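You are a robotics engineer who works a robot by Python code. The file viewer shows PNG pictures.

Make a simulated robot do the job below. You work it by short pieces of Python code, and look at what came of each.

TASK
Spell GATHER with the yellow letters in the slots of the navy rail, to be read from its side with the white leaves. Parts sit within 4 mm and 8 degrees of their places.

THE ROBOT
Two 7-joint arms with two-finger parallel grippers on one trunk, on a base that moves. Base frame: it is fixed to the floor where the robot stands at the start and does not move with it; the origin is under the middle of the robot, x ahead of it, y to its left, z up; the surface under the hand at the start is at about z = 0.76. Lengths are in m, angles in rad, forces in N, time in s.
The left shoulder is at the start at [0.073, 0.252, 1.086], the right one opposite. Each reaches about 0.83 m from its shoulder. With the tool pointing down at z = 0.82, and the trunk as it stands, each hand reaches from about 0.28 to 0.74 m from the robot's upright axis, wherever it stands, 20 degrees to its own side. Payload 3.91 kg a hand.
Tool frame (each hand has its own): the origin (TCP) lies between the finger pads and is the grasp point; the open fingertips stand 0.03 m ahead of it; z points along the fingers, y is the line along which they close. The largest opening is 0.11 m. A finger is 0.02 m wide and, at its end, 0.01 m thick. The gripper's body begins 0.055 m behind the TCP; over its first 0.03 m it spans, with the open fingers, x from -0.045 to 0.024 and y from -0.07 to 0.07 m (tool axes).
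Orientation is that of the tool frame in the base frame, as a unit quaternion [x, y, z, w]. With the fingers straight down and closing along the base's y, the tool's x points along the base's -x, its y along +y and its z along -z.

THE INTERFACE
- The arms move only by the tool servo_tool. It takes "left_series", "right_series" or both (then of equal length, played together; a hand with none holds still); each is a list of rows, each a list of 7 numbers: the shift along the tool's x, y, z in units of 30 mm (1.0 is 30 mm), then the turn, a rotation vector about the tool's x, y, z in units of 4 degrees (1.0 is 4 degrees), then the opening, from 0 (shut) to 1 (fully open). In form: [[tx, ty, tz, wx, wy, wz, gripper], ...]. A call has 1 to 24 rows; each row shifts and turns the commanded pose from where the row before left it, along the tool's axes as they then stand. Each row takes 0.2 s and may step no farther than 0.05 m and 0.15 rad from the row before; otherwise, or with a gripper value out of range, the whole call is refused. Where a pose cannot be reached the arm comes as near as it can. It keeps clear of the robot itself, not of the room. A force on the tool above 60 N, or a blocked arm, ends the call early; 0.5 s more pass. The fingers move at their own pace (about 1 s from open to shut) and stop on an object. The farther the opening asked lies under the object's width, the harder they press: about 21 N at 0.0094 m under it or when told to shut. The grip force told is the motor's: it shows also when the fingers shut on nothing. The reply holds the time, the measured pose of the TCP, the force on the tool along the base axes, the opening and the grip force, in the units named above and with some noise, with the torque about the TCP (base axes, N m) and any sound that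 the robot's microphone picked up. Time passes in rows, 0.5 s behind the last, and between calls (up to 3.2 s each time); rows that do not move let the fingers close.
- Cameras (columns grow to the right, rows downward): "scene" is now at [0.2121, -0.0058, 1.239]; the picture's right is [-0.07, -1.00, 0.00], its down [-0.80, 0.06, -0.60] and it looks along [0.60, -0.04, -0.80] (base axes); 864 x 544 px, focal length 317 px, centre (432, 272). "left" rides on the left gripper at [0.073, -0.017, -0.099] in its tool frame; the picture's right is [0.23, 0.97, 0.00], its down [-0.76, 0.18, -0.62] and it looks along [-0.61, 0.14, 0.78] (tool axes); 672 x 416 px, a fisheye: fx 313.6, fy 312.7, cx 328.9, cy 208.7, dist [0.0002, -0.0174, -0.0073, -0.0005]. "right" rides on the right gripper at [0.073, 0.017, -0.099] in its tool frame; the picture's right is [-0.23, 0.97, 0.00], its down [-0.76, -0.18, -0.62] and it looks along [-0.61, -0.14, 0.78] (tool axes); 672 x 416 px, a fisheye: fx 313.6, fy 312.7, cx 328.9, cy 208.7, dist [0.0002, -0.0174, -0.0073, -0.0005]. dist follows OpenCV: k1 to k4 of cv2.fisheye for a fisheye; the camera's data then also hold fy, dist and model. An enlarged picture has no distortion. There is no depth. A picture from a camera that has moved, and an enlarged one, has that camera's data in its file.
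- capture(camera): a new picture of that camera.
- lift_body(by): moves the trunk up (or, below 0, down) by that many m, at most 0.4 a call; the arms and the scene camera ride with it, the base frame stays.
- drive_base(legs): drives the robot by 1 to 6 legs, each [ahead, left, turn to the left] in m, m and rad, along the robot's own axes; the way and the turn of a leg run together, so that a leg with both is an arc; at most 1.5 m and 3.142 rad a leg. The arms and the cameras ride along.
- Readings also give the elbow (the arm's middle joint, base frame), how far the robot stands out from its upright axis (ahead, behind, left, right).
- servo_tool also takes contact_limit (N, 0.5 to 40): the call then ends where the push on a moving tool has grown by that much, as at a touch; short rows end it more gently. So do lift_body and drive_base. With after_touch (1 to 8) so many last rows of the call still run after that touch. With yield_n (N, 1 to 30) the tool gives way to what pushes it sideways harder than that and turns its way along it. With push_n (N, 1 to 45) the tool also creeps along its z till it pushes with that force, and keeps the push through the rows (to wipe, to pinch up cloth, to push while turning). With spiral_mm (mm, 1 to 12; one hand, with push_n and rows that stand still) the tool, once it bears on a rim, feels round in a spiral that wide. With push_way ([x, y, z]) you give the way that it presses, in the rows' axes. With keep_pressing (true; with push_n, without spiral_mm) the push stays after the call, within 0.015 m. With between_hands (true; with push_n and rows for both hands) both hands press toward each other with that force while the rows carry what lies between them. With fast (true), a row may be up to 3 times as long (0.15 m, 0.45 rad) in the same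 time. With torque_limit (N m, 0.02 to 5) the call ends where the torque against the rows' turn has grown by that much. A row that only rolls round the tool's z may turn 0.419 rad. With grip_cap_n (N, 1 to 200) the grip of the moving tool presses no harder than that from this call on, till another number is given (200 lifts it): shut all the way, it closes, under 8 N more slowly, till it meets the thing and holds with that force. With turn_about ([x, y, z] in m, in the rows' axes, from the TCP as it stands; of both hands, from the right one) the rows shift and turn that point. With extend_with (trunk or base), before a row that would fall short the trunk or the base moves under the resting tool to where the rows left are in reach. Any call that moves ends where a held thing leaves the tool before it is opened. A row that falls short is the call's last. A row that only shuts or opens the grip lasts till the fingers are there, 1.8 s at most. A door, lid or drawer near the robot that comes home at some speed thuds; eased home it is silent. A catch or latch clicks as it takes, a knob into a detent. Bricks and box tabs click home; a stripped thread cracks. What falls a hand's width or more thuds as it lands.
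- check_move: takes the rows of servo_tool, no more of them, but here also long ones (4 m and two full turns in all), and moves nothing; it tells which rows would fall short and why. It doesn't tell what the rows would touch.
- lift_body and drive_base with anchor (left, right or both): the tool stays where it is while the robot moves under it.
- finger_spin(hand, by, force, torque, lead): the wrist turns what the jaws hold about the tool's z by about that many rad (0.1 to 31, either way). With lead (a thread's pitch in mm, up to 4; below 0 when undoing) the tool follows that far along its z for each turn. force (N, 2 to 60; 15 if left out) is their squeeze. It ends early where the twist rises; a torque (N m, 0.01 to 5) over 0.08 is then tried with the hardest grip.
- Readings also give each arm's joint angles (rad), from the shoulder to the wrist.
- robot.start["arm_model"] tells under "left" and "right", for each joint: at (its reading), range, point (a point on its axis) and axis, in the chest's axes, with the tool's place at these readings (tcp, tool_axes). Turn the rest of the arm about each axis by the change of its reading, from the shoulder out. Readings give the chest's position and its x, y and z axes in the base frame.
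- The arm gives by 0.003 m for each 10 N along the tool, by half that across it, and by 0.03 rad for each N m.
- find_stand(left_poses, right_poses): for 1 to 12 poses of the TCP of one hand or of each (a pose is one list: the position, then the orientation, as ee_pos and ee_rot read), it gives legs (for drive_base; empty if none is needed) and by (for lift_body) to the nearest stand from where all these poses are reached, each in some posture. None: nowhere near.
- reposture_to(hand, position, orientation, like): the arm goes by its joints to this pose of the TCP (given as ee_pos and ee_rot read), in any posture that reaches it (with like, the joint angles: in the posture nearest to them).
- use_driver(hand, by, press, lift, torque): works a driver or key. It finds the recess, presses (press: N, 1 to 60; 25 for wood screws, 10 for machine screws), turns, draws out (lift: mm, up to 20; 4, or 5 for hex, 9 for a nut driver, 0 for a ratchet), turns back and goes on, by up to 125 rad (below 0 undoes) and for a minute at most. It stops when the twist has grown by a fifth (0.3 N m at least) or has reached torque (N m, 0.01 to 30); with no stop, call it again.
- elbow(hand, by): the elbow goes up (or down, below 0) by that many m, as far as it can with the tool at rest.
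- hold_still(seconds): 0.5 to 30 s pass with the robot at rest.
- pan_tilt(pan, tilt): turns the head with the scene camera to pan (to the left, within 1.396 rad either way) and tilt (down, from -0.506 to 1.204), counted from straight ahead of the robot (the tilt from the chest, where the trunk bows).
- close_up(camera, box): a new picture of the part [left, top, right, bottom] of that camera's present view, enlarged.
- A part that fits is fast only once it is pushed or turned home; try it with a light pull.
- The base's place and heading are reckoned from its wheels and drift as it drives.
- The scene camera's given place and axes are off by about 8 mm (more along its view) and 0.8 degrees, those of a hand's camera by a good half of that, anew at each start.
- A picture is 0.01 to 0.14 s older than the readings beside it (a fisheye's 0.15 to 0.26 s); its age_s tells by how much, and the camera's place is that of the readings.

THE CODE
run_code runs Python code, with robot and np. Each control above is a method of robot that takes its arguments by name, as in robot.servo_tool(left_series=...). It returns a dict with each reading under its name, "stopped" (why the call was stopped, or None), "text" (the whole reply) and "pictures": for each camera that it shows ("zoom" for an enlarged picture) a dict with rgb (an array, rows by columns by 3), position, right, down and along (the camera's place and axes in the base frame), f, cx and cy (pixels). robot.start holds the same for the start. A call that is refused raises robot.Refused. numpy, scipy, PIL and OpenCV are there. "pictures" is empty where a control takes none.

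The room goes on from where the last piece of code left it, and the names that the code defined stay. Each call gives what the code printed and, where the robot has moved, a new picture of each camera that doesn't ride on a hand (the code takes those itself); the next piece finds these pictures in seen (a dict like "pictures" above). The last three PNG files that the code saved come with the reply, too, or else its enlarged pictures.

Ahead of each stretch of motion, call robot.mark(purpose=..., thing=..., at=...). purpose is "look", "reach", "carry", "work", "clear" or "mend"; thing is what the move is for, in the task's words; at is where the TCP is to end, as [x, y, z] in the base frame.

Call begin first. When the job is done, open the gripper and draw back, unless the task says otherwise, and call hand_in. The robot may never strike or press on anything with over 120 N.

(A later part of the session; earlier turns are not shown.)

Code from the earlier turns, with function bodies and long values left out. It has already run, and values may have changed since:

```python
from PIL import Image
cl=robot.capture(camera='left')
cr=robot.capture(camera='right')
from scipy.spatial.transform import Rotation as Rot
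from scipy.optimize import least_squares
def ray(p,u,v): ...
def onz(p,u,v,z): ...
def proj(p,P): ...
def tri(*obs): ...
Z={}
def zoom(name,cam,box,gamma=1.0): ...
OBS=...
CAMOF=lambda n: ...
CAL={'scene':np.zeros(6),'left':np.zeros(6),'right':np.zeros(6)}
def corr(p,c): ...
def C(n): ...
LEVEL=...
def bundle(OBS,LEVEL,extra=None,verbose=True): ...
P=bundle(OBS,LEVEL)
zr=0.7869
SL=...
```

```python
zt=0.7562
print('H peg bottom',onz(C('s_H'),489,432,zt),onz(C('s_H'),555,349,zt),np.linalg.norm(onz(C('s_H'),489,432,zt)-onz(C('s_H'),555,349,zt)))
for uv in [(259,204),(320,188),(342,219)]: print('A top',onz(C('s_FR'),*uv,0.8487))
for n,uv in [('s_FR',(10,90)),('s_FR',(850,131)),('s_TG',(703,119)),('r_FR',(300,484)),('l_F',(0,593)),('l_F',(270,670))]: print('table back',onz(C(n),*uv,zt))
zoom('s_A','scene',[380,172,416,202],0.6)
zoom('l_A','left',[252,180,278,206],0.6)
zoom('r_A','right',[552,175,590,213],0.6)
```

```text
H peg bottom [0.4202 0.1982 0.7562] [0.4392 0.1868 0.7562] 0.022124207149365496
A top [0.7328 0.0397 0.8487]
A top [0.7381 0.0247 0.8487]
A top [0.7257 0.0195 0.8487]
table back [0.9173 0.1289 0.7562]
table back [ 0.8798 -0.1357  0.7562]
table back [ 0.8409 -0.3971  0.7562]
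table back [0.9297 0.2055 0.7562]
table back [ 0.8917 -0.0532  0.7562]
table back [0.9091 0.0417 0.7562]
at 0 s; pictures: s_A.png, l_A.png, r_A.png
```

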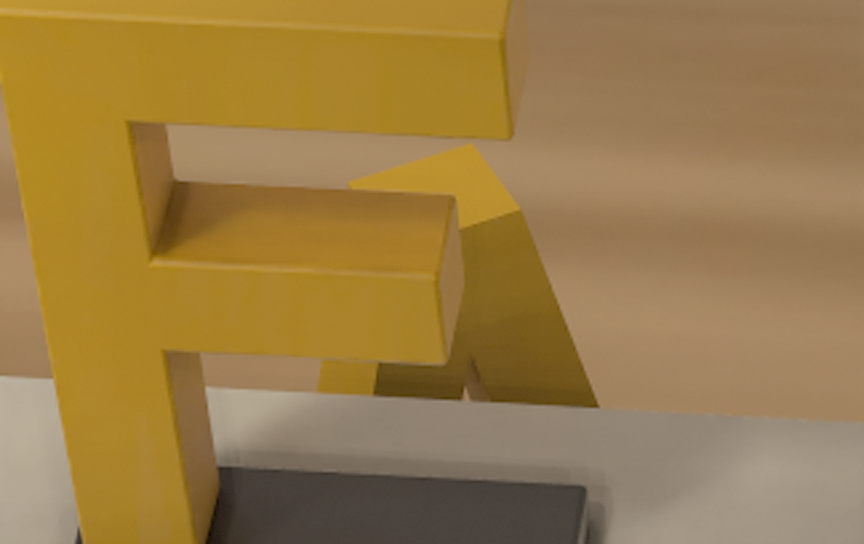

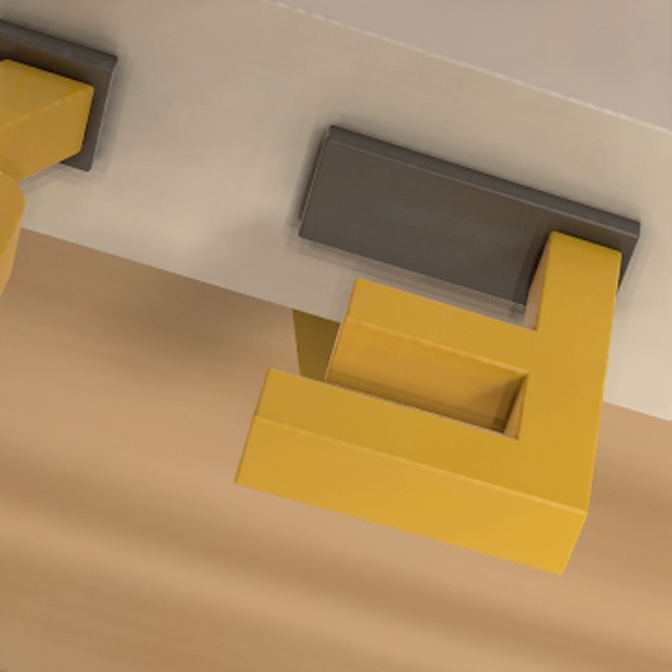

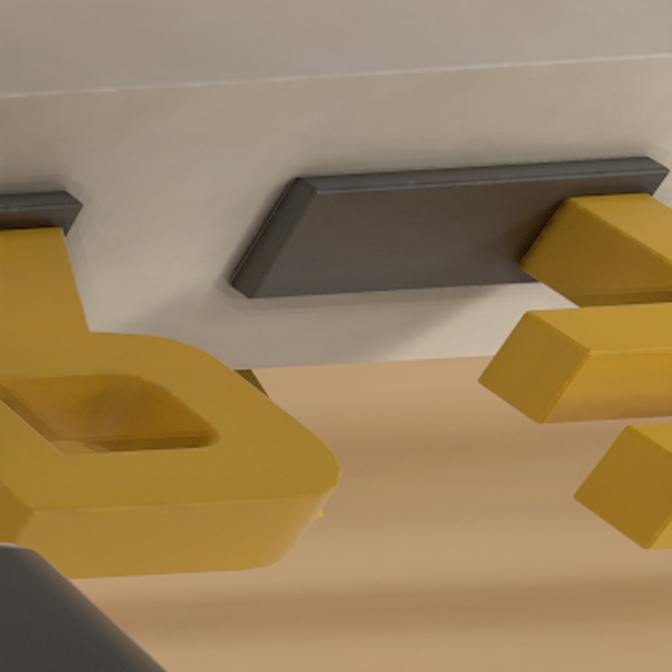

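```python
R0=np.array([[-1,0,0],[0,1,0],[0,0,-1.]])
def RT(yaw,tilt=0):  # yaw about base z (deg) from the start orientation, tilt about tool y (deg)
    return Rot.from_euler('z',yaw,degrees=True).as_matrix()@R0@Rot.from_euler('y',tilt,degrees=True).as_matrix()
ST={'last':robot.start}
def pose(h,r=None):
    r=r or ST['last']; return np.array(r[h+'_ee_pos'],float),Rot.from_quat(r[h+'_ee_rot']).as_matrix()
def yawof(R): return np.degrees(np.arctan2(-R[0,1],R[1,1]))
def rows_from(p,R,seq):
    rows=[]
    for p2,R2,g in seq:
        t=R.T@(np.array(p2)-p)/0.03; w=Rot.from_matrix(R.T@R2).as_rotvec()/np.radians(4)
        rows.append([float(x) for x in t]+[float(x) for x in w]+[float(np.clip(g,0,1))]); p,R=np.array(p2),R2
    return rows
def chk(h,seq):
    p,R=pose(h); r=robot.check_move(**{h+'_series':rows_from(p,R,seq)}); return r['text']
slots=np.array([np.mean([onz(C(n),u,v,zr) for u,v in pts],0) for n,pts in SL.values()])
print('L H',chk('left',[([0.432,0.197,0.93],RT(-30),.4),([0.432,0.197,0.82],RT(-30),.4),([0.3685,-0.088,0.95],RT(-98),.4),([0.3685,-0.088,0.835],RT(-98),.4)]))
print('L A',chk('left',[([0.729,0.03,0.98],RT(-70),.4),([0.729,0.03,0.83],RT(-70),.4)]))
print('L A tilt',chk('left',[([0.729,0.03,0.98],RT(-70,20),.4),([0.729,0.03,0.83],RT(-70,20),.4)]))
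print(RT(-70,20))
print('R A tilt',chk('right',[([0.729,0.03,0.98],RT(-70,20),.4),([0.729,0.03,0.83],RT(-70,20),.4)]))
print('R G',chk('right',[([0.632,-0.23,1.0],RT(82),.4),([0.632,-0.23,0.9],RT(82),.4)]))
print('R R',chk('right',[([0.658,-0.05,1.0],RT(82),.4),([0.658,-0.05,0.9],RT(82),.4),([0.5,-0.15,1.0],RT(0),.4),([0.35,-0.216,0.845],RT(-98),.4)]))
print('R R2',chk('right',[([0.658,-0.05,1.0],RT(-98),.4),([0.658,-0.05,0.9],RT(-98),.4),([0.5,-0.15,1.0],RT(0),.4),([0.35,-0.216,0.845],RT(82),.4)]))
```

```text
L H every row is in reach
L A left hand would fall short: row 1, 2 (row 1: the arm is stretched; short by 0.071 m and 0.332 rad; no clear posture reaches the last pose from here; it does with the base 0.1 m ahead and 0.0 to the left and the trunk moved by -0.15; with extend_with the robot looks for a place from which the rows are in reach)
L A tilt left hand would fall short: row 1, 2 (row 1: the arm is stretched; short by 0.12 m and 0.541 rad; no clear posture reaches the last pose from here; it does with the base 0.2 m ahead and 0.0 to the left; with extend_with the robot looks for a place from which the rows are in reach)
[[-0.3214  0.9397 -0.117 ]
 [ 0.883   0.342   0.3214]
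 [ 0.342   0.     -0.9397]]
R A tilt right hand would fall short: row 1, 2 (row 1: joint 2 at its end (1 is at the shoulder); short by 0.28 m and 0.716 rad; no clear posture reaches the last pose from here; it does with the base 0.1 m ahead and 0.0 to the left and the trunk moved by -0.15; with extend_with the robot looks for a place from which the rows are in reach)
R G right hand would fall short: row 1, 2 (row 1: joint 2 at its end (1 is at the shoulder); short by 0.023 m and 0.122 rad; another posture of the arm reaches the last pose; with extend_with the robot looks for a place from which the rows are in reach)
R R right hand would fall short: row 1, 2, 3, 4 (row 1: joint 2 at its end (1 is at the shoulder); short by 0.173 m and 0.628 rad; another posture of the arm reaches the last pose; with extend_with the robot looks for a place from which the rows are in reach)
R R2 right hand would fall short: row 1, 2, 3 (row 1: joint 2 at its end (1 is at the shoulder); short by 0.174 m and 0.75 rad; another posture of the arm reaches the last pose; with extend_with the robot looks for a place from which the rows are in reach)
at 0 s; pictures: scene
```

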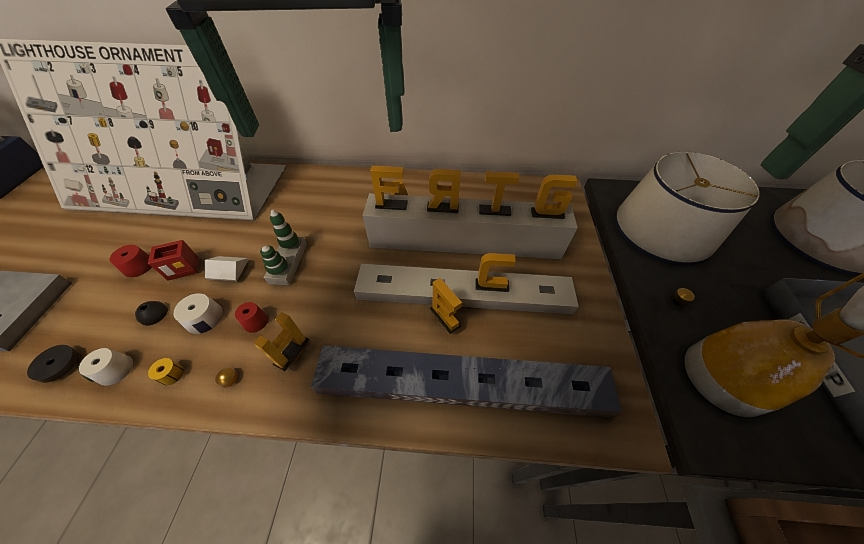

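```python
AM=robot.start['arm_model']
def chest(r=None):
    r=r or ST['last']; return np.array(r['chest position'],float),np.array(r['chest axes'],float).T
def fk(h,q,ch=None,pts=False):
    m=AM[h]; cp,cR=ch or chest()
    R=np.eye(3);t=np.zeros(3);out=[]
    for i in range(7):
        a=np.array(m['axis'][i]);a=a/np.linalg.norm(a);p=np.array(m['point'][i])
        out.append(cp+cR@(R@p+t))
        Ri=Rot.from_rotvec(a*(q[i]-m['at'][i])).as_matrix()
        t=t+R@(p-Ri@p);R=R@Ri
    P_=cp+cR@(R@np.array(m['tcp'])+t); RR=cR@R@np.array(m['tool_axes']).T
    return (P_,RR,np.array(out)) if pts else (P_,RR)
print(fk('left',robot.start['left_joint angles'],pts=True)); print(fk('right',robot.start['right_joint angles'],pts=True))
def ik(h,p,R,q0,ch=None,w=0.002):
    rg=np.array(AM[h]['range']);q0=np.clip(q0,rg[:,0]+.02,rg[:,1]-.02)
    def f(q):
        a,b=fk(h,q,ch);return np.r_[a-p,0.2*Rot.from_matrix(b.T@R).as_rotvec(),w*(q-q0)]
    s=least_squares(f,q0,bounds=(rg[:,0]+.01,rg[:,1]-.01));return s.x,np.linalg.norm(s.fun[:6])
def PQ(p,R): return [float(x) for x in p]+[float(x) for x in Rot.from_matrix(R).as_quat()]
def fs(**k):
    r=robot.find_stand(**k); return r['text'] if isinstance(r,dict) else r
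print(fs(left_poses=[PQ([0.729,0.03,0.83],RT(-70,20)),PQ([0.729,0.03,0.98],RT(-70,20))]))
print(fs(right_poses=[PQ([0.729,0.03,0.83],RT(-70,20)),PQ([0.729,0.03,0.98],RT(-70,20))]))
print(fs(left_poses=[PQ([0.729,0.03,0.83],RT(-70,20)),PQ([0.729,0.03,0.98],RT(-70,20)),PQ([0.387,0.04,0.845],RT(-98,20))]))
print(fs(right_poses=[PQ([0.729,0.03,0.83],RT(-70,20)),PQ([0.729,0.03,0.98],RT(-70,20)),PQ([0.387,0.04,0.845],RT(-98,20))]))
print(fs(right_poses=[PQ([0.658,-0.05,0.9],RT(82)),PQ([0.658,-0.05,0.97],RT(82)),PQ([0.35,-0.216,0.845],RT(-98))]))
```

```text
(array([0.494 , 0.0698, 1.1183]), array([[-1.    , -0.0007, -0.0006],
       [-0.0007,  1.    , -0.0002],
       [ 0.0006, -0.0002, -1.    ]]), array([[0.0737, 0.181 , 1.0865],
       [0.0737, 0.251 , 1.0865],
       [0.1663, 0.2814, 1.1083],
       [0.3881, 0.3255, 1.1716],
       [0.4407, 0.2511, 1.2192],
       [0.4941, 0.0698, 1.3083],
       [0.4941, 0.0698, 1.2533]]))
(array([ 0.4279, -0.3527,  1.1051]), array([[-1.0001,  0.0004,  0.0017],
       [ 0.0004,  1.    ,  0.0006],
       [-0.0017,  0.0006, -1.0001]]), array([[ 0.0737, -0.183 ,  1.0865],
       [ 0.0737, -0.253 ,  1.0865],
       [ 0.0932, -0.3349,  1.1401],
       [ 0.1663, -0.5155,  1.2715],
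       [ 0.2597, -0.477 ,  1.2908],
       [ 0.4276, -0.3528,  1.2951],
       [ 0.4278, -0.3527,  1.2401]]))
legs: [[0.15, 0.075, 0.0], [0.0, 0.0, -0.524]]
by: 0.0
legs: [[0.225, 0.075, 0.0]]
by: 0.0
legs: [[0.15, 0.075, 0.0], [0.0, 0.0, -0.524]]
by: 0.0
legs: [[0.3, 0.45, 0.0]]
by: 0.1
legs: [[0.075, 0.225, 0.0]]
by: 0.0
at 0 s; pictures: scene
```

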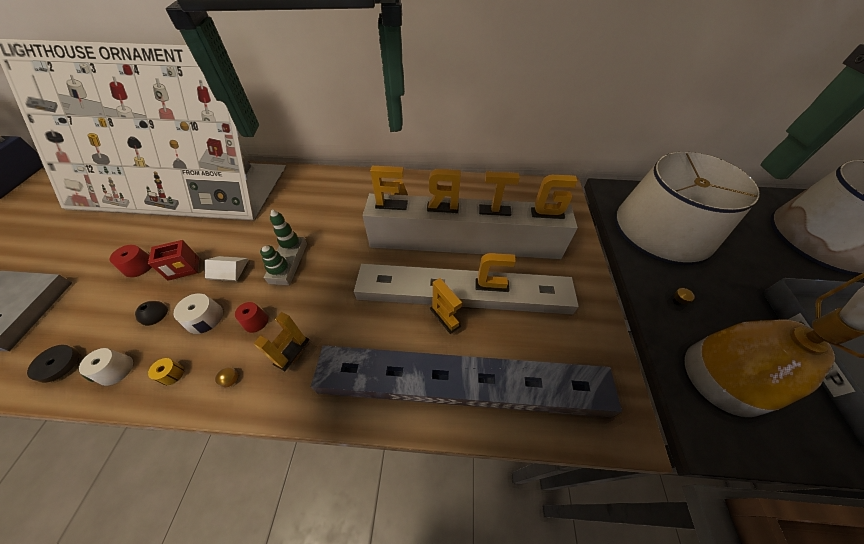

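```python
Z['s0']=robot.start['pictures']['scene'];Z['l0']=cl['pictures']['left'];Z['r0']=cr['pictures']['right']
for uv in [(0,415),(330,441),(670,471)]: print('table front',onz(C('s0'),*uv,zt))
print('lamp base',onz(C('s0'),755,370,0.78), onz(C('r0'),245,22,0.78))
zoom('r_body','right',[330,0,620,100],0.8)
zoom('r_lamp','right',[100,0,330,130],0.8)
zoom('s_lamp','scene',[660,200,864,430],0.7)
```

```text
table front [0.3722 0.5903 0.7562]
table front [0.3093 0.1291 0.7562]
table front [ 0.2461 -0.3075  0.7562]
lamp base [ 0.3573 -0.4792  0.78  ] [ 0.3538 -0.4513  0.78  ]
at 0 s; pictures: r_body.png, r_lamp.png, s_lamp.png
```

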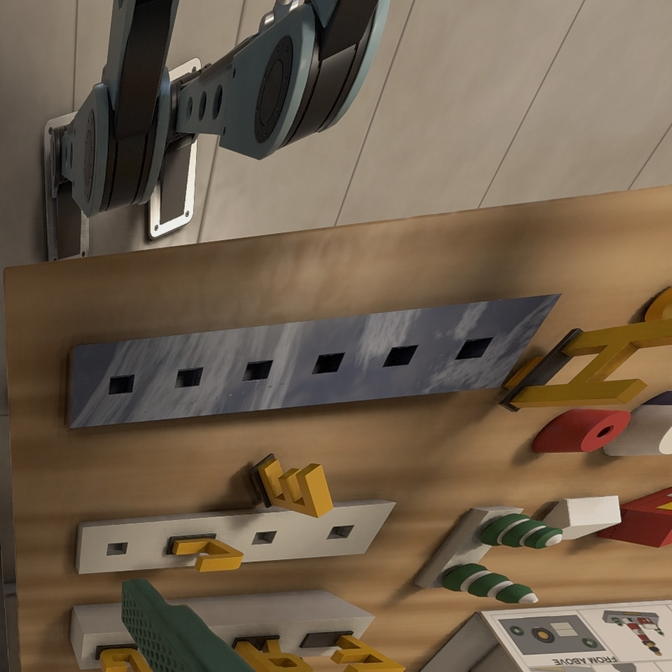

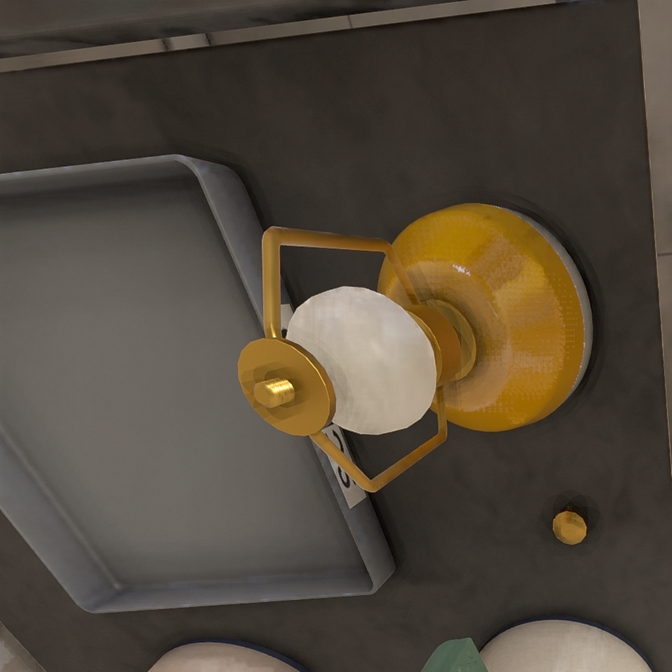

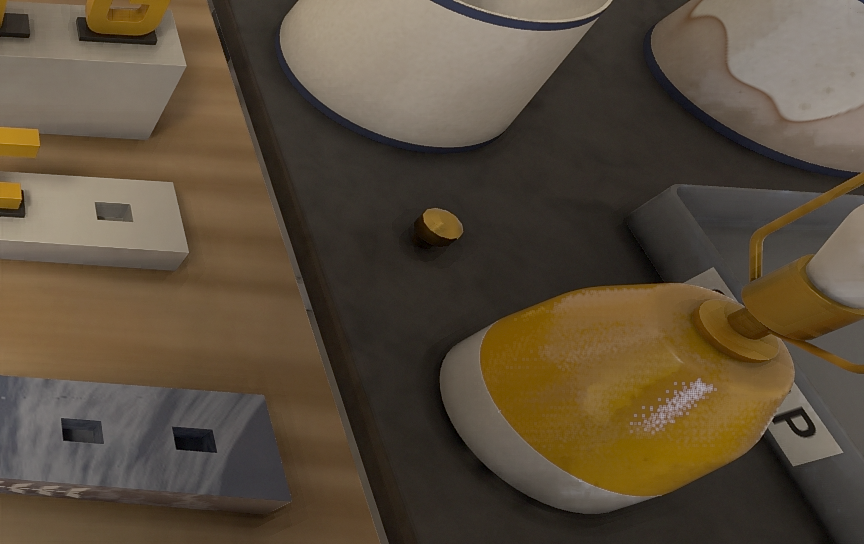

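```python
X,e=tri((C('s_lamp'),735,330),(C('r_lamp'),452,340));print('collar',X,e)
o,d=ray(C('r_lamp'),262,395); t=(X[1]-o[1])/d[1]; print('finial',o+t*d)
for uv in [(513,468),(513,485),(543,503),(543,520)]: print('leg foot',onz(C('s0'),*uv,0))
for uv in [(150,240),(187,232),(200,58),(45,120),(50,260)]: print('plates',onz(C('r_body'),*uv,0))
zoom('s_floor','scene',[380,400,740,544],0.6)
zoom('r_body2','right',[250,0,520,60],0.8)
zoom('l_body','left',[200,0,600,60],0.8)
```

```text
collar [ 0.3557 -0.4423  0.8953] [0.0016, 0.0016]
finial [ 0.356  -0.4423  1.0463]
leg foot [ 0.3167 -0.2805  0.    ]
leg foot [ 0.2704 -0.2702  0.    ]
leg foot [ 0.2177 -0.3541  0.    ]
leg foot [ 0.1763 -0.3424  0.    ]
plates [0.1019 0.0761 0.    ]
plates [0.109  0.1586 0.    ]
plates [-0.0984  0.1538  0.    ]
plates [-0.101 -0.144  0.   ]
plates [ 0.0797 -0.1554 -0.    ]
at 0 s; pictures: s_floor.png, r_body2.png, l_body.png
```

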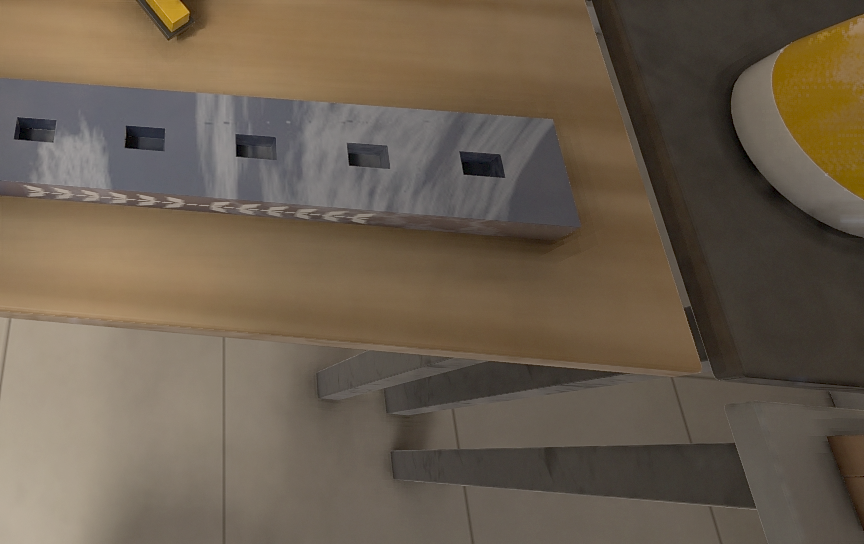

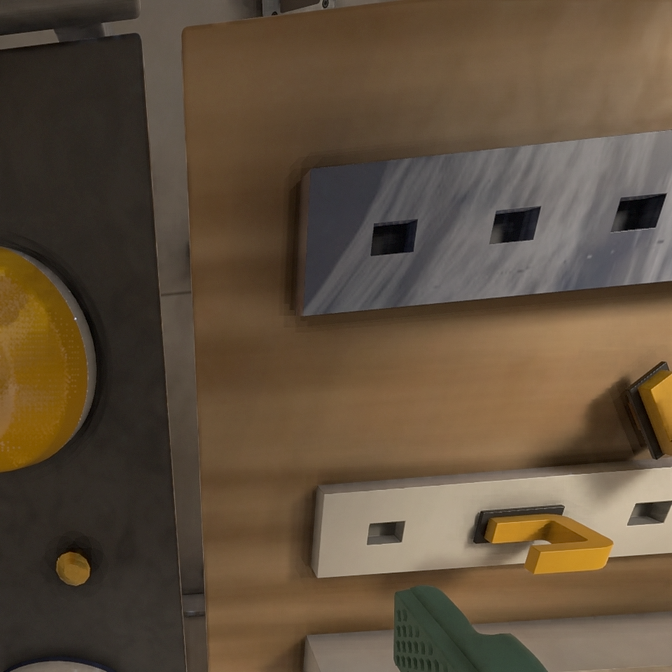

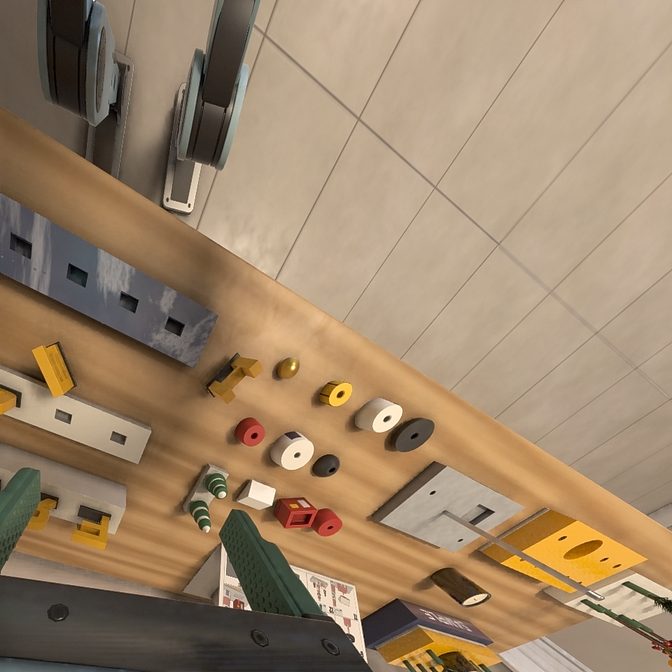

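```python
KEY={'Rhov':([0.658,-0.05,1.0],RT(-98)),'R':([0.658,-0.05,0.90],RT(-98)),'s5h':([0.35,-0.216,0.93],RT(82)),'s5':([0.35,-0.216,0.845],RT(82)),
'T':([0.645,-0.142,0.9],RT(82)),'s2':([0.378,-0.024,0.845],RT(82)),'G':([0.632,-0.23,0.9],RT(82)),'s0':([0.396,0.104,0.845],RT(82)),
'E':([0.475,-0.04,0.83],RT(31)),'s4':([0.359,-0.152,0.845],RT(82)),'Ah':([0.729,0.03,0.98],RT(-70,20)),'A':([0.729,0.03,0.835],RT(-70,20)),'s1':([0.387,0.04,0.85],RT(-98,20))}
qr=np.array([2.2,0.6,-1.3,1.4,1.7,-1.5,0.0])
for b in ([0,0],[0.06,0.2],[0.08,0.2],[0.08,0.15],[0.1,0.25]):
    cp,cR=chest(); ch=(cp+[b[0],b[1],0],cR); print(b)
    for k,(p,R) in KEY.items():
        q,e=ik('right',np.array(p),R,qr,ch); pts=fk('right',q,ch,True)[2]
        print('  ',k,np.round(q,2),round(e,4),'elbow',np.round(pts[3],2),'d',round(np.linalg.norm(pts[5]-pts[1]),3))
# gripper bar from the hand picture
pl,Rl=pose('left')
for uv in [(245/2,480/2),(1063/2,590/2),(180/2,610/2),(1118/2,697/2)]:
    o,d=ray(Z['l0'],*uv);o=Rl.T@(o-pl);d=Rl.T@d;print('bar',o+d*(0.024-o[0])/d[0])
```

```text
[0, 0]
   Rhov [ 2.26 -0.03 -1.5   0.63  1.61 -1.73  2.38] 0.0001 elbow [ 0.4  -0.21  1.14] d 0.627
   R [ 2.09  0.02 -1.52  0.74  1.52 -1.6   2.43] 0.0001 elbow [ 0.41 -0.23  1.08] d 0.619
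   s5h [ 2.11  0.99 -1.44  2.43  1.67 -1.66  0.01] 0.0 elbow [ 0.28 -0.52  1.09] d 0.281
   s5 [ 1.95  0.99 -1.6   2.42  1.39 -1.53 -0.  ] 0.0 elbow [ 0.28 -0.52  1.05] d 0.283
   T [ 2.1   0.32 -1.54  1.07  1.55 -1.59 -0.68] 0.0 elbow [ 0.4  -0.33  1.08] d 0.582
   s2 [ 2.    0.33 -1.63  2.05  1.44 -1.54  0.3 ] 0.0 elbow [ 0.4  -0.33  1.05] d 0.384
   G [ 2.09  0.54 -1.53  1.22  1.55 -1.6  -0.75] 0.0 elbow [ 0.37 -0.4   1.08] d 0.559
   s0 [ 2.02 -0.06 -1.64  1.63  1.48 -1.51  0.26] 0.0 elbow [ 0.4  -0.2   1.06] d 0.484
   E [ 1.96  0.34 -1.59  1.74  1.42 -1.53  0.86] 0.0 elbow [ 0.39 -0.34  1.04] d 0.459
   s4 [ 1.97  0.76 -1.61  2.34  1.4  -1.54  0.15] 0.0 elbow [ 0.33 -0.46  1.05] d 0.307
   Ah [ 2.19 -0.23 -1.3   0.19  1.67 -1.48  1.67] 0.0535 elbow [ 0.39 -0.15  1.12] d 0.643
   A [ 1.97 -0.23 -1.32  0.19  1.6  -1.29  1.61] 0.054 elbow [ 0.39 -0.15  1.05] d 0.643
   s1 [ 2.9  -0.22 -2.52  2.05  2.85 -0.11  2.56] 0.0001 elbow [ 0.32 -0.16  1.3 ] d 0.385
[0.06, 0.2]
   Rhov [ 2.28  0.65 -1.53  1.37  1.67 -1.74  2.44] 0.0001 elbow [ 0.41 -0.23  1.14] d 0.534
   R [ 2.06  0.67 -1.49  1.42  1.53 -1.62  2.46] 0.0001 elbow [ 0.41 -0.24  1.08] d 0.524
   s5h [ 2.1   1.78 -1.43  2.46  1.68 -1.66 -0.75] 0.0 elbow [ 0.09 -0.38  1.09] d 0.273
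   s5 [ 1.91  1.77 -1.6   2.45  1.42 -1.4  -0.74] 0.0 elbow [ 0.1  -0.39  1.09] d 0.276
   T [ 2.07  0.86 -1.51  1.45  1.54 -1.61 -0.85] 0.0 elbow [ 0.37 -0.29  1.08] d 0.519
   s2 [ 1.93  1.04 -1.6   2.5   1.39 -1.54  0.03] 0.0056 elbow [ 0.32 -0.33  1.05] d 0.259
   G [ 2.07  1.01 -1.5   1.4   1.54 -1.61 -1.04] 0.0 elbow [ 0.34 -0.32  1.08] d 0.529
   s0 [ 1.97  0.55 -1.63  2.33  1.4  -1.56  0.34] 0.0 elbow [ 0.43 -0.2   1.04] d 0.31
   E [ 1.91  0.99 -1.56  2.19  1.39 -1.51  0.66] 0.0 elbow [ 0.34 -0.31  1.05] d 0.348
   s4 [ 1.9   1.56 -1.58  2.5   1.41 -1.45 -0.48] 0.0056 elbow [ 0.17 -0.39  1.08] d 0.259
   Ah [ 2.17  0.3  -1.42  0.7   1.83 -1.7   1.67] 0.0 elbow [ 0.46 -0.12  1.11] d 0.622
   A [ 1.95  0.3  -1.44  0.7   1.76 -1.49  1.59] 0.0 elbow [ 0.46 -0.12  1.04] d 0.622
   s1 [ 1.03  0.76 -0.62  2.5   1.22 -1.79  2.99] 0.0046 elbow [ 0.28 -0.27  0.87] d 0.259
[0.08, 0.2]
   Rhov [ 2.29  0.7  -1.54  1.47  1.69 -1.73  2.5 ] 0.0001 elbow [ 0.42 -0.24  1.14] d 0.515
   R [ 2.06  0.72 -1.49  1.53  1.53 -1.62  2.51] 0.0001 elbow [ 0.42 -0.25  1.08] d 0.504
   s5h [ 2.11  1.85 -1.43  2.5   1.69 -1.66 -0.77] 0.0012 elbow [ 0.09 -0.38  1.09] d 0.259
   s5 [ 1.9   1.83 -1.61  2.5   1.41 -1.38 -0.75] 0.0001 elbow [ 0.1  -0.38  1.1 ] d 0.26
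   T [ 2.07  0.92 -1.5   1.55  1.55 -1.61 -0.8 ] 0.0 elbow [ 0.38 -0.3   1.08] d 0.499
   s2 [ 1.92  1.03 -1.6   2.5   1.43 -1.55  0.04] 0.0198 elbow [ 0.35 -0.32  1.05] d 0.259
   G [ 2.06  1.07 -1.49  1.5   1.54 -1.61 -1.  ] 0.0 elbow [ 0.34 -0.33  1.08] d 0.51
   s0 [ 1.96  0.54 -1.63  2.38  1.39 -1.57  0.41] 0.0 elbow [ 0.45 -0.2   1.04] d 0.293
   E [ 1.9   1.02 -1.56  2.26  1.38 -1.51  0.7 ] 0.0 elbow [ 0.35 -0.32  1.04] d 0.328
   s4 [ 1.87  1.6  -1.57  2.5   1.45 -1.44 -0.52] 0.0185 elbow [ 0.17 -0.39  1.08] d 0.259
   Ah [ 2.18  0.39 -1.46  0.9   1.88 -1.66  1.77] 0.0 elbow [ 0.47 -0.15  1.11] d 0.602
   A [ 1.95  0.39 -1.48  0.9   1.78 -1.46  1.69] 0.0 elbow [ 0.47 -0.15  1.04] d 0.602
   s1 [ 1.    0.73 -0.6   2.5   1.24 -1.84  2.99] 0.0189 elbow [ 0.29 -0.26  0.87] d 0.259
[0.08, 0.15]
   Rhov [ 2.3   0.59 -1.56  1.46  1.72 -1.71  2.59] 0.0001 elbow [ 0.44 -0.26  1.14] d 0.518
   R [ 2.07  0.62 -1.5   1.51  1.53 -1.62  2.6 ] 0.0001 elbow [ 0.44 -0.27  1.08] d 0.507
   s5h [ 2.07  1.68 -1.38  2.5   1.77 -1.67 -0.59] 0.0219 elbow [ 0.15 -0.44  1.09] d 0.259
   s5 [ 1.87  1.67 -1.58  2.5   1.45 -1.42 -0.59] 0.0195 elbow [ 0.15 -0.44  1.09] d 0.259
   T [ 2.07  0.83 -1.51  1.58  1.55 -1.61 -0.68] 0.0 elbow [ 0.4  -0.33  1.08] d 0.493
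   s2 [ 1.94  0.83 -1.62  2.5   1.4  -1.57  0.25] 0.0114 elbow [ 0.4  -0.33  1.04] d 0.259
   G [ 2.06  1.01 -1.5   1.57  1.55 -1.61 -0.87] 0.0 elbow [ 0.36 -0.37  1.08] d 0.495
   s0 [ 1.98  0.37 -1.64  2.28  1.4  -1.56  0.48] 0.0 elbow [ 0.47 -0.2   1.04] d 0.323
   E [ 1.9   0.86 -1.56  2.24  1.37 -1.54  0.84] 0.0 elbow [ 0.39 -0.34  1.04] d 0.334
   s4 [ 1.86  1.39 -1.55  2.5   1.47 -1.5  -0.31] 0.0305 elbow [ 0.24 -0.42  1.06] d 0.259
   Ah [ 2.18  0.29 -1.46  0.87  1.88 -1.64  1.83] 0.0 elbow [ 0.48 -0.17  1.11] d 0.606
   A [ 1.95  0.29 -1.47  0.87  1.77 -1.44  1.76] 0.0 elbow [ 0.48 -0.17  1.04] d 0.606
   s1 [ 0.95  0.47 -0.62  2.5   1.04 -2.    2.99] 0.014 elbow [ 0.3  -0.24  0.82] d 0.259
[0.1, 0.25]
   Rhov [ 2.28  0.84 -1.51  1.56  1.68 -1.76  2.45] 0.0001 elbow [ 0.41 -0.23  1.13] d 0.498
   R [ 2.05  0.86 -1.48  1.61  1.54 -1.62  2.46] 0.0001 elbow [ 0.41 -0.24  1.08] d 0.487
   s5h [ 2.13  2.01 -1.45  2.44  1.67 -1.67 -1.  ] 0.0001 elbow [ 0.06 -0.32  1.09] d 0.278
   s5 [ 1.91  1.99 -1.63  2.43  1.44 -1.35 -0.98] 0.0001 elbow [ 0.07 -0.32  1.11] d 0.281
   T [ 2.06  1.04 -1.49  1.59  1.55 -1.61 -0.89] 0.0 elbow [ 0.37 -0.28  1.08] d 0.491
   s2 [ 1.87  1.26 -1.56  2.5   1.47 -1.53 -0.18] 0.0345 elbow [ 0.3  -0.31  1.06] d 0.259
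   G [ 2.05  1.17 -1.48  1.49  1.55 -1.61 -1.11] 0.0 elbow [ 0.33 -0.3   1.08] d 0.511
   s0 [ 1.94  0.72 -1.63  2.5   1.38 -1.57  0.36] 0.0051 elbow [ 0.44 -0.2   1.04] d 0.259
   E [ 1.89  1.2  -1.57  2.32  1.38 -1.48  0.59] 0.0 elbow [ 0.32 -0.3   1.05] d 0.311
   s4 [ 1.88  1.82 -1.6   2.5   1.44 -1.39 -0.74] 0.0115 elbow [ 0.12 -0.33  1.1 ] d 0.259
   Ah [ 2.19  0.55 -1.49  1.06  1.92 -1.65  1.77] 0.0 elbow [ 0.47 -0.15  1.11] d 0.583
   A [ 1.95  0.55 -1.5   1.06  1.81 -1.44  1.69] 0.0 elbow [ 0.47 -0.15  1.04] d 0.583
   s1 [ 1.76  1.26 -1.47  2.5   1.51 -1.19  2.89] 0.0333 elbow [ 0.3  -0.31  1.05] d 0.259
bar [ 0.024  -0.0497 -0.061 ]
bar [ 0.024   0.0514 -0.0597]
bar [ 0.024  -0.0492 -0.078 ]
bar [ 0.024   0.0538 -0.0775]
at 0 s; pictures: none, as the robot has not moved
```

```python
from scipy.special import comb
def bez(cp,s):
    cp=np.array(cp,float);n=len(cp)-1
    return sum(comb(n,i)*np.outer((1-s)**(n-i)*s**i,cp[i]) for i in range(n+1))
def sm(x): x=np.clip(x,0,1); return x*x*(3-2*x)
def prof(n,a=0.3):
    t=(np.arange(n)+.5)/n; v=np.minimum(1,np.minimum(t,1-t)/a)**0.8; return np.cumsum(v)/v.sum()
def plan(h,ctrl,R1,g0,g1,n=None,rs=(0,1),dyaw=None,vmax=0.04,wmax=0.135,start=None,gs=(0,0.8)):
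    """Bezier path through control points ctrl (start is the present pose); turn between path fractions rs"""
    p,R=start or pose(h)
    d=bez([p]+[np.array(c,float) for c in ctrl],np.linspace(0,1,400)); L=np.r_[0,np.cumsum(np.linalg.norm(np.diff(d,axis=0),axis=1))]
    if dyaw is None: dyaw=(yawof(R1)-yawof(R)+180)%360-180
    else: dyaw=dyaw+((yawof(R1)-yawof(R)-dyaw+180)%360-180)
    Rz=lambda a:Rot.from_euler('z',a,degrees=True).as_matrix()
    rest=Rot.from_matrix((Rz(dyaw)@R).T@R1).as_rotvec()
    for m in ([n] if n else range(2,80)):
        s=prof(m); seq=[]
        for x in s:
            k=np.clip((x-rs[0])/(rs[1]-rs[0]),0,1)
            seq.append((np.array([np.interp(x*L[-1],L,d[:,j]) for j in range(3)]),Rz(dyaw*k)@R@Rot.from_rotvec(rest*k).as_matrix(),g0+(g1-g0)*np.clip((x-gs[0])/(gs[1]-gs[0]),0,1)))
        rw=np.array(rows_from(p,R,seq))
        if np.linalg.norm(rw[:,:3],axis=1).max()*0.03<=vmax and np.linalg.norm(rw[:,3:6],axis=1).max()*np.radians(4)<=wmax: break
    return seq
def show(r,h):
    p,R=pose(h,r); print('t',r['t'],'stopped',r['stopped'],'| pos',p,'yaw %.2f'%yawof(R),'z-axis',R[:,2],'| F',r[h+'_ft_force'],'T',r[h+'_torque'],'w',r[h+'_width'],'grip',r[h+'_grip_force'],'| q',r[h+'_joint angles'],'elbow',r[h+'_elbow'],'chest',r['chest position'])
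    for l in r['text'].split('\n'):
        if any(w in l.lower() for w in ('sound','short','heard','mean','click','thud','note')): print('   ',l)
def run(h,seq,start=None,**kw):
    p,R=start or pose(h); rows=rows_from(p,R,seq); assert len(rows)<=24,len(rows)
    r=robot.servo_tool(**{h+'_series':rows},**kw); ST['last']=r; show(r,h); return r
def mark(purpose,thing,at): robot.mark(purpose=purpose,thing=thing,at=[round(float(x),4) for x in at])
def zoom_at(name,cam,X,half=0.05,gamma=0.8,ref=None):
    p=robot.capture(camera=cam)['pictures'][cam]; Z[name+'_full']=p; q=corr(p,CAL[cam])
    u,v=proj(q,X)[0]; r=p['f']*half/np.linalg.norm(np.array(X)-p['position'])
    H_,W_=p['rgb'].shape[:2]; a=W_/H_ if cam=='scene' else 1
    return zoom(name,cam,[max(0,u-r*a),max(0,v-r),min(W_,u+r*a),min(H_,v+r)],gamma)
Hc=np.mean([P[k] for k in ('H_t1','H_t2','H_t3','H_t4')],0); print(Hc,'red',onz(C('s0'),251,317,0.775))
seq=plan('left',[[0.46,0.15,1.08],[Hc[0],Hc[1],1.02],[Hc[0],Hc[1],0.925]],RT(-29.9),1,0.36)
print(len(seq),chk('left',seq))
mark('reach','letter H',[Hc[0],Hc[1],0.824])
r=run('left',seq); print(r['text'])
zoom_at('l1_H','left',Hc-[0,0,0.035],0.06)
Image.fromarray(Z['l1_H_full']['rgb']).resize((1344,832),Image.LANCZOS).save('full.png')
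```

```text
[0.432  0.1968 0.8487] red [0.4954 0.2736 0.775 ]
9 every row is in reach
t 2.3 stopped None | pos [0.4311 0.1967 0.928 ] yaw -29.91 z-axis [-0.0049 -0.0028 -1.    ] | F [1.3, 0.4, 0.7] T [0.01, 0.01, -0.02] w 0.0395 grip 0.1 | q [2.168, 0.85, -1.541, 2.128, 1.649, -1.613, 0.757] elbow [0.3157, 0.4786, 1.1015] chest [0.0564, -0.001, 1.0972]
t: 2.3
left_ee_pos: [0.4311, 0.1967, 0.928]
left_ee_rot: [0.258, 0.966, -0.002, -0.002]
left_ft_force: [1.3, 0.4, 0.7]
left_torque: [0.01, 0.01, -0.02]
left_width: 0.0395
left_grip_force: 0.1
left_joint angles: [2.168, 0.85, -1.541, 2.128, 1.649, -1.613, 0.757]
left_elbow: [0.3157, 0.4786, 1.1015]
right_ee_pos: [0.4276, -0.3523, 1.1037]
right_ee_rot: [0.0, 1.0, 0.0, 0.001]
right_ft_force: [-0.2, -0.3, -0.2]
right_torque: [0.0, -0.01, -0.03]
right_width: 0.1098
right_grip_force: 0.1
right_joint angles: [0.185, 2.18, 0.661, 1.895, 2.18, -1.59, 0.637]
right_elbow: [0.1653, -0.512, 1.272]
left joints allow a turn about the tool's z of: [3.665, -2.269]
trunk travel left (down, up): [-0.35, 0.164]
robot x, y, heading: [0.0057, 0.0005, 0.0]
stands out: [0.48, 0.306, 0.547, 0.595]
chest position: [0.0564, -0.001, 1.0972]
chest axes: [[0.8598, 0.0, -0.5106], [0.0, 1.0, 0.0], [0.5106, 0.0, 0.8598]]
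head pan, tilt: [-0.073, 0.925]
at 2 s; pictures: scene, l1_H.png, full.png
```

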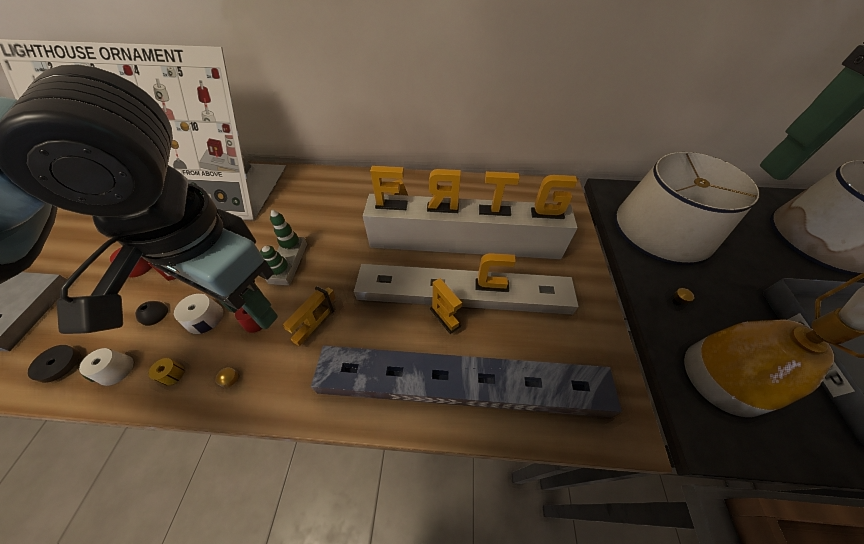

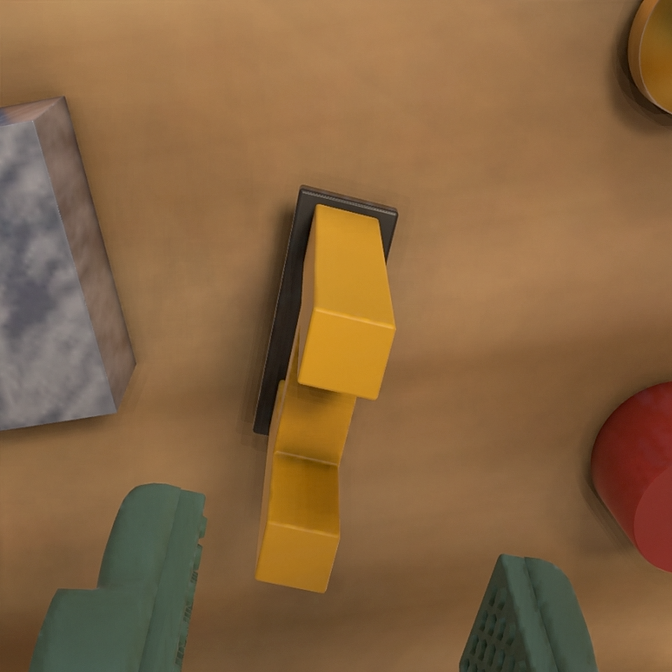

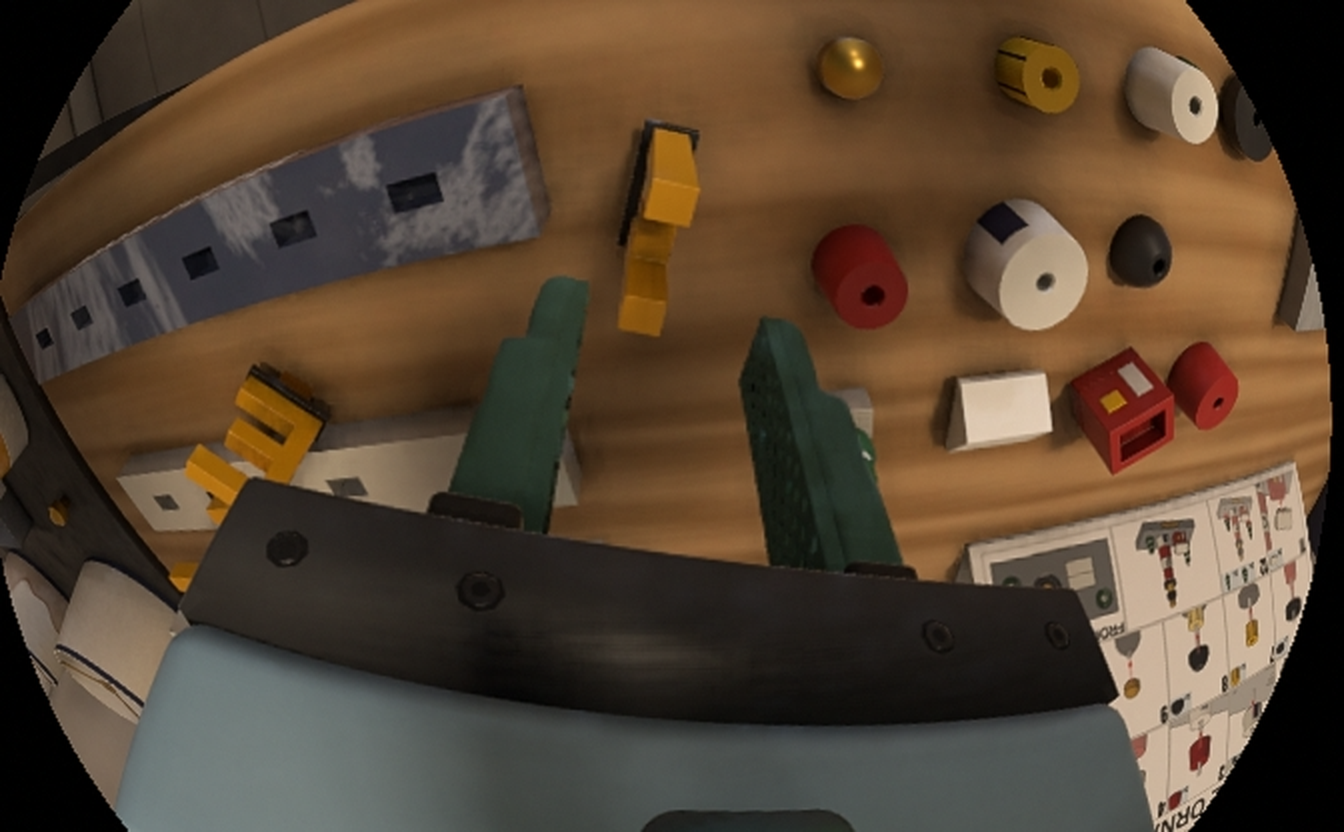

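```python
r=robot.capture(camera='scene'); print(r['text'][:400])
zoom('s2_H','scene',[200,260,400,386],0.7)
zoom_at('l2_H','left',Hc-[0,0,0.035],0.06)
Image.fromarray(r['pictures']['scene']['rgb']).save('full.png')
print(Z['l1_H']['position'],Z['l2_H']['position'],r['pictures']['scene']['position'])
for k in ('H_t1','H_t2','H_t3','H_t4','railBL'): print(k,proj(C('l2_H'),P[k]),proj(C('s2_H'),P[k]))
```

```text
taken
[0.3596 0.2169 1.025 ] [0.3597 0.2167 1.0252] [ 0.2119 -0.0058  1.2395]
H_t1 [[411.4471 311.3746]] [[232.6074 361.0021]]
H_t2 [[331.5331 292.7819]] [[266.8506 379.4536]]
H_t3 [[268.7262 567.1768]] [[386.4091 240.7283]]
H_t4 [[336.9266 582.5404]] [[354.1739 223.3006]]
railBL [[126.3307 401.2103]] [[532.089  369.5029]]
at 3 s; pictures: s2_H.png, l2_H.png, full.png
```

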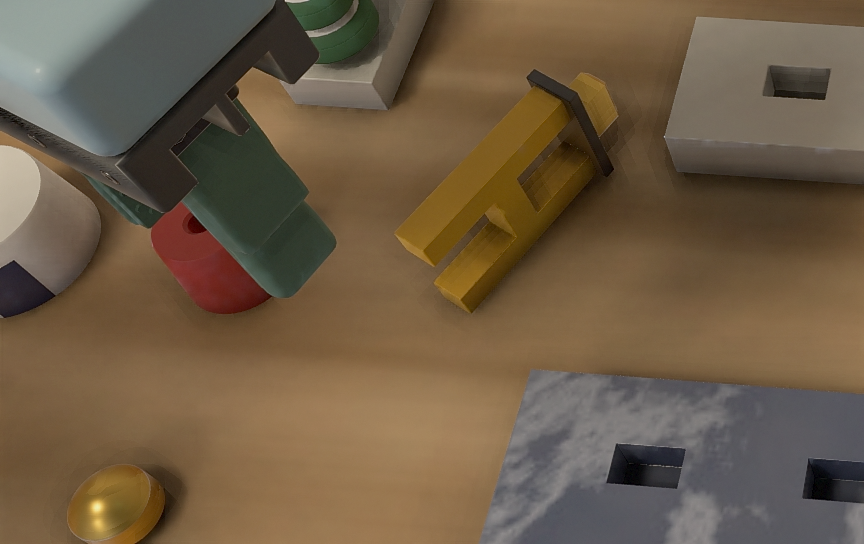

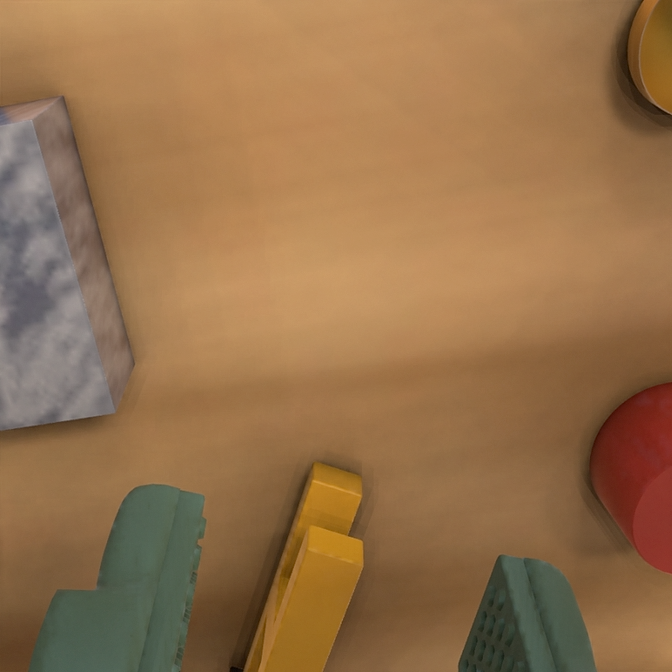

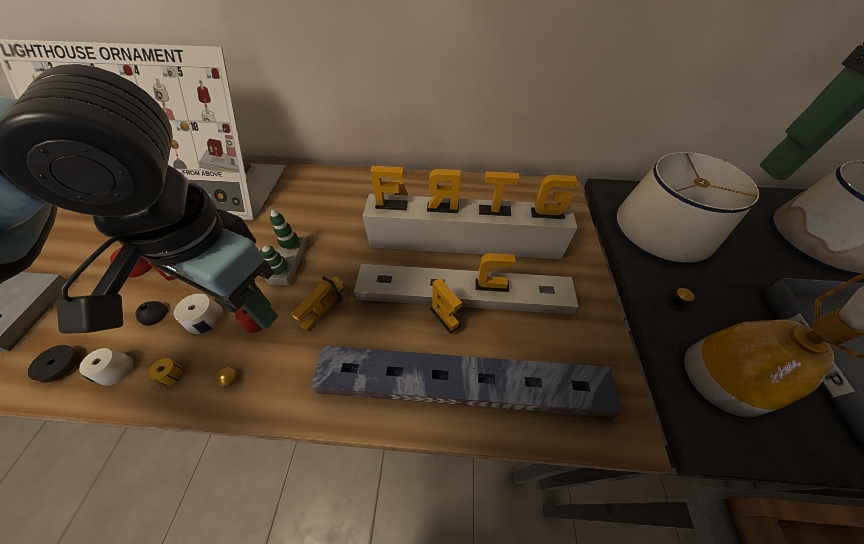

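```python
r=robot.capture(camera='scene')
zoom('s3_H','scene',[270,258,380,348],0.7)
zoom_at('l3_H','left',[0.50,0.16,0.78],0.07)
zoom_at('r3_H','right',[0.50,0.16,0.78],0.07)
```

```text
at 3 s; pictures: s3_H.png, l3_H.png, r3_H.png
```

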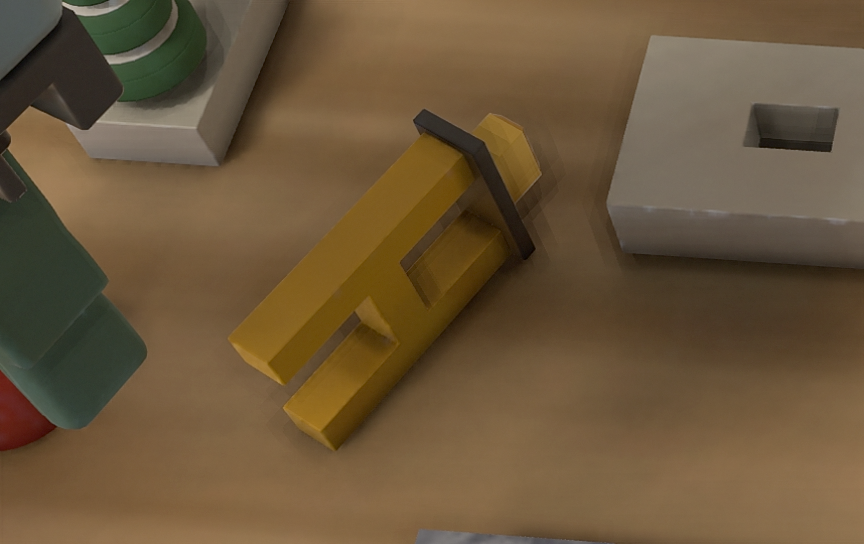

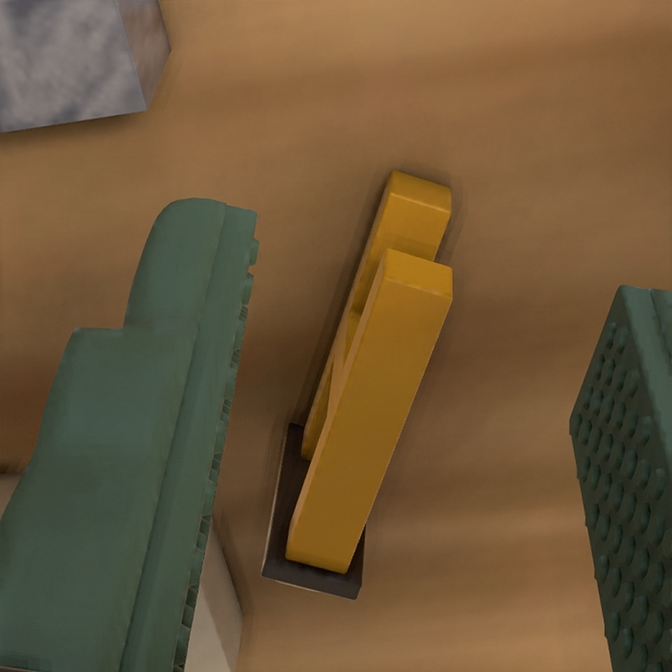

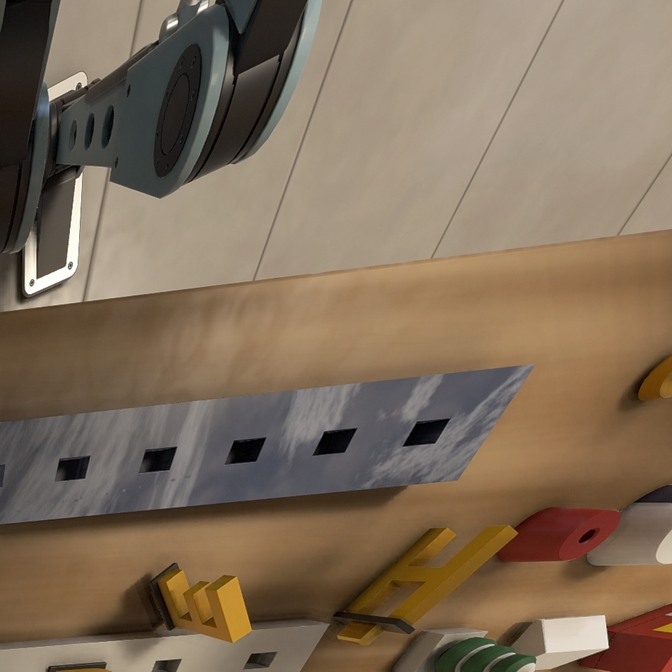

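```python
zoom_at('l3_rail','left',[0.395,0.09,0.787],0.075)
zoom_at('l3_rail2','left',[0.365,-0.10,0.787],0.085)
zoom_at('l3_E','left',[0.475,-0.04,0.81],0.06)
```

```text
at 3 s; pictures: l3_rail.png, l3_rail2.png, l3_E.png
```

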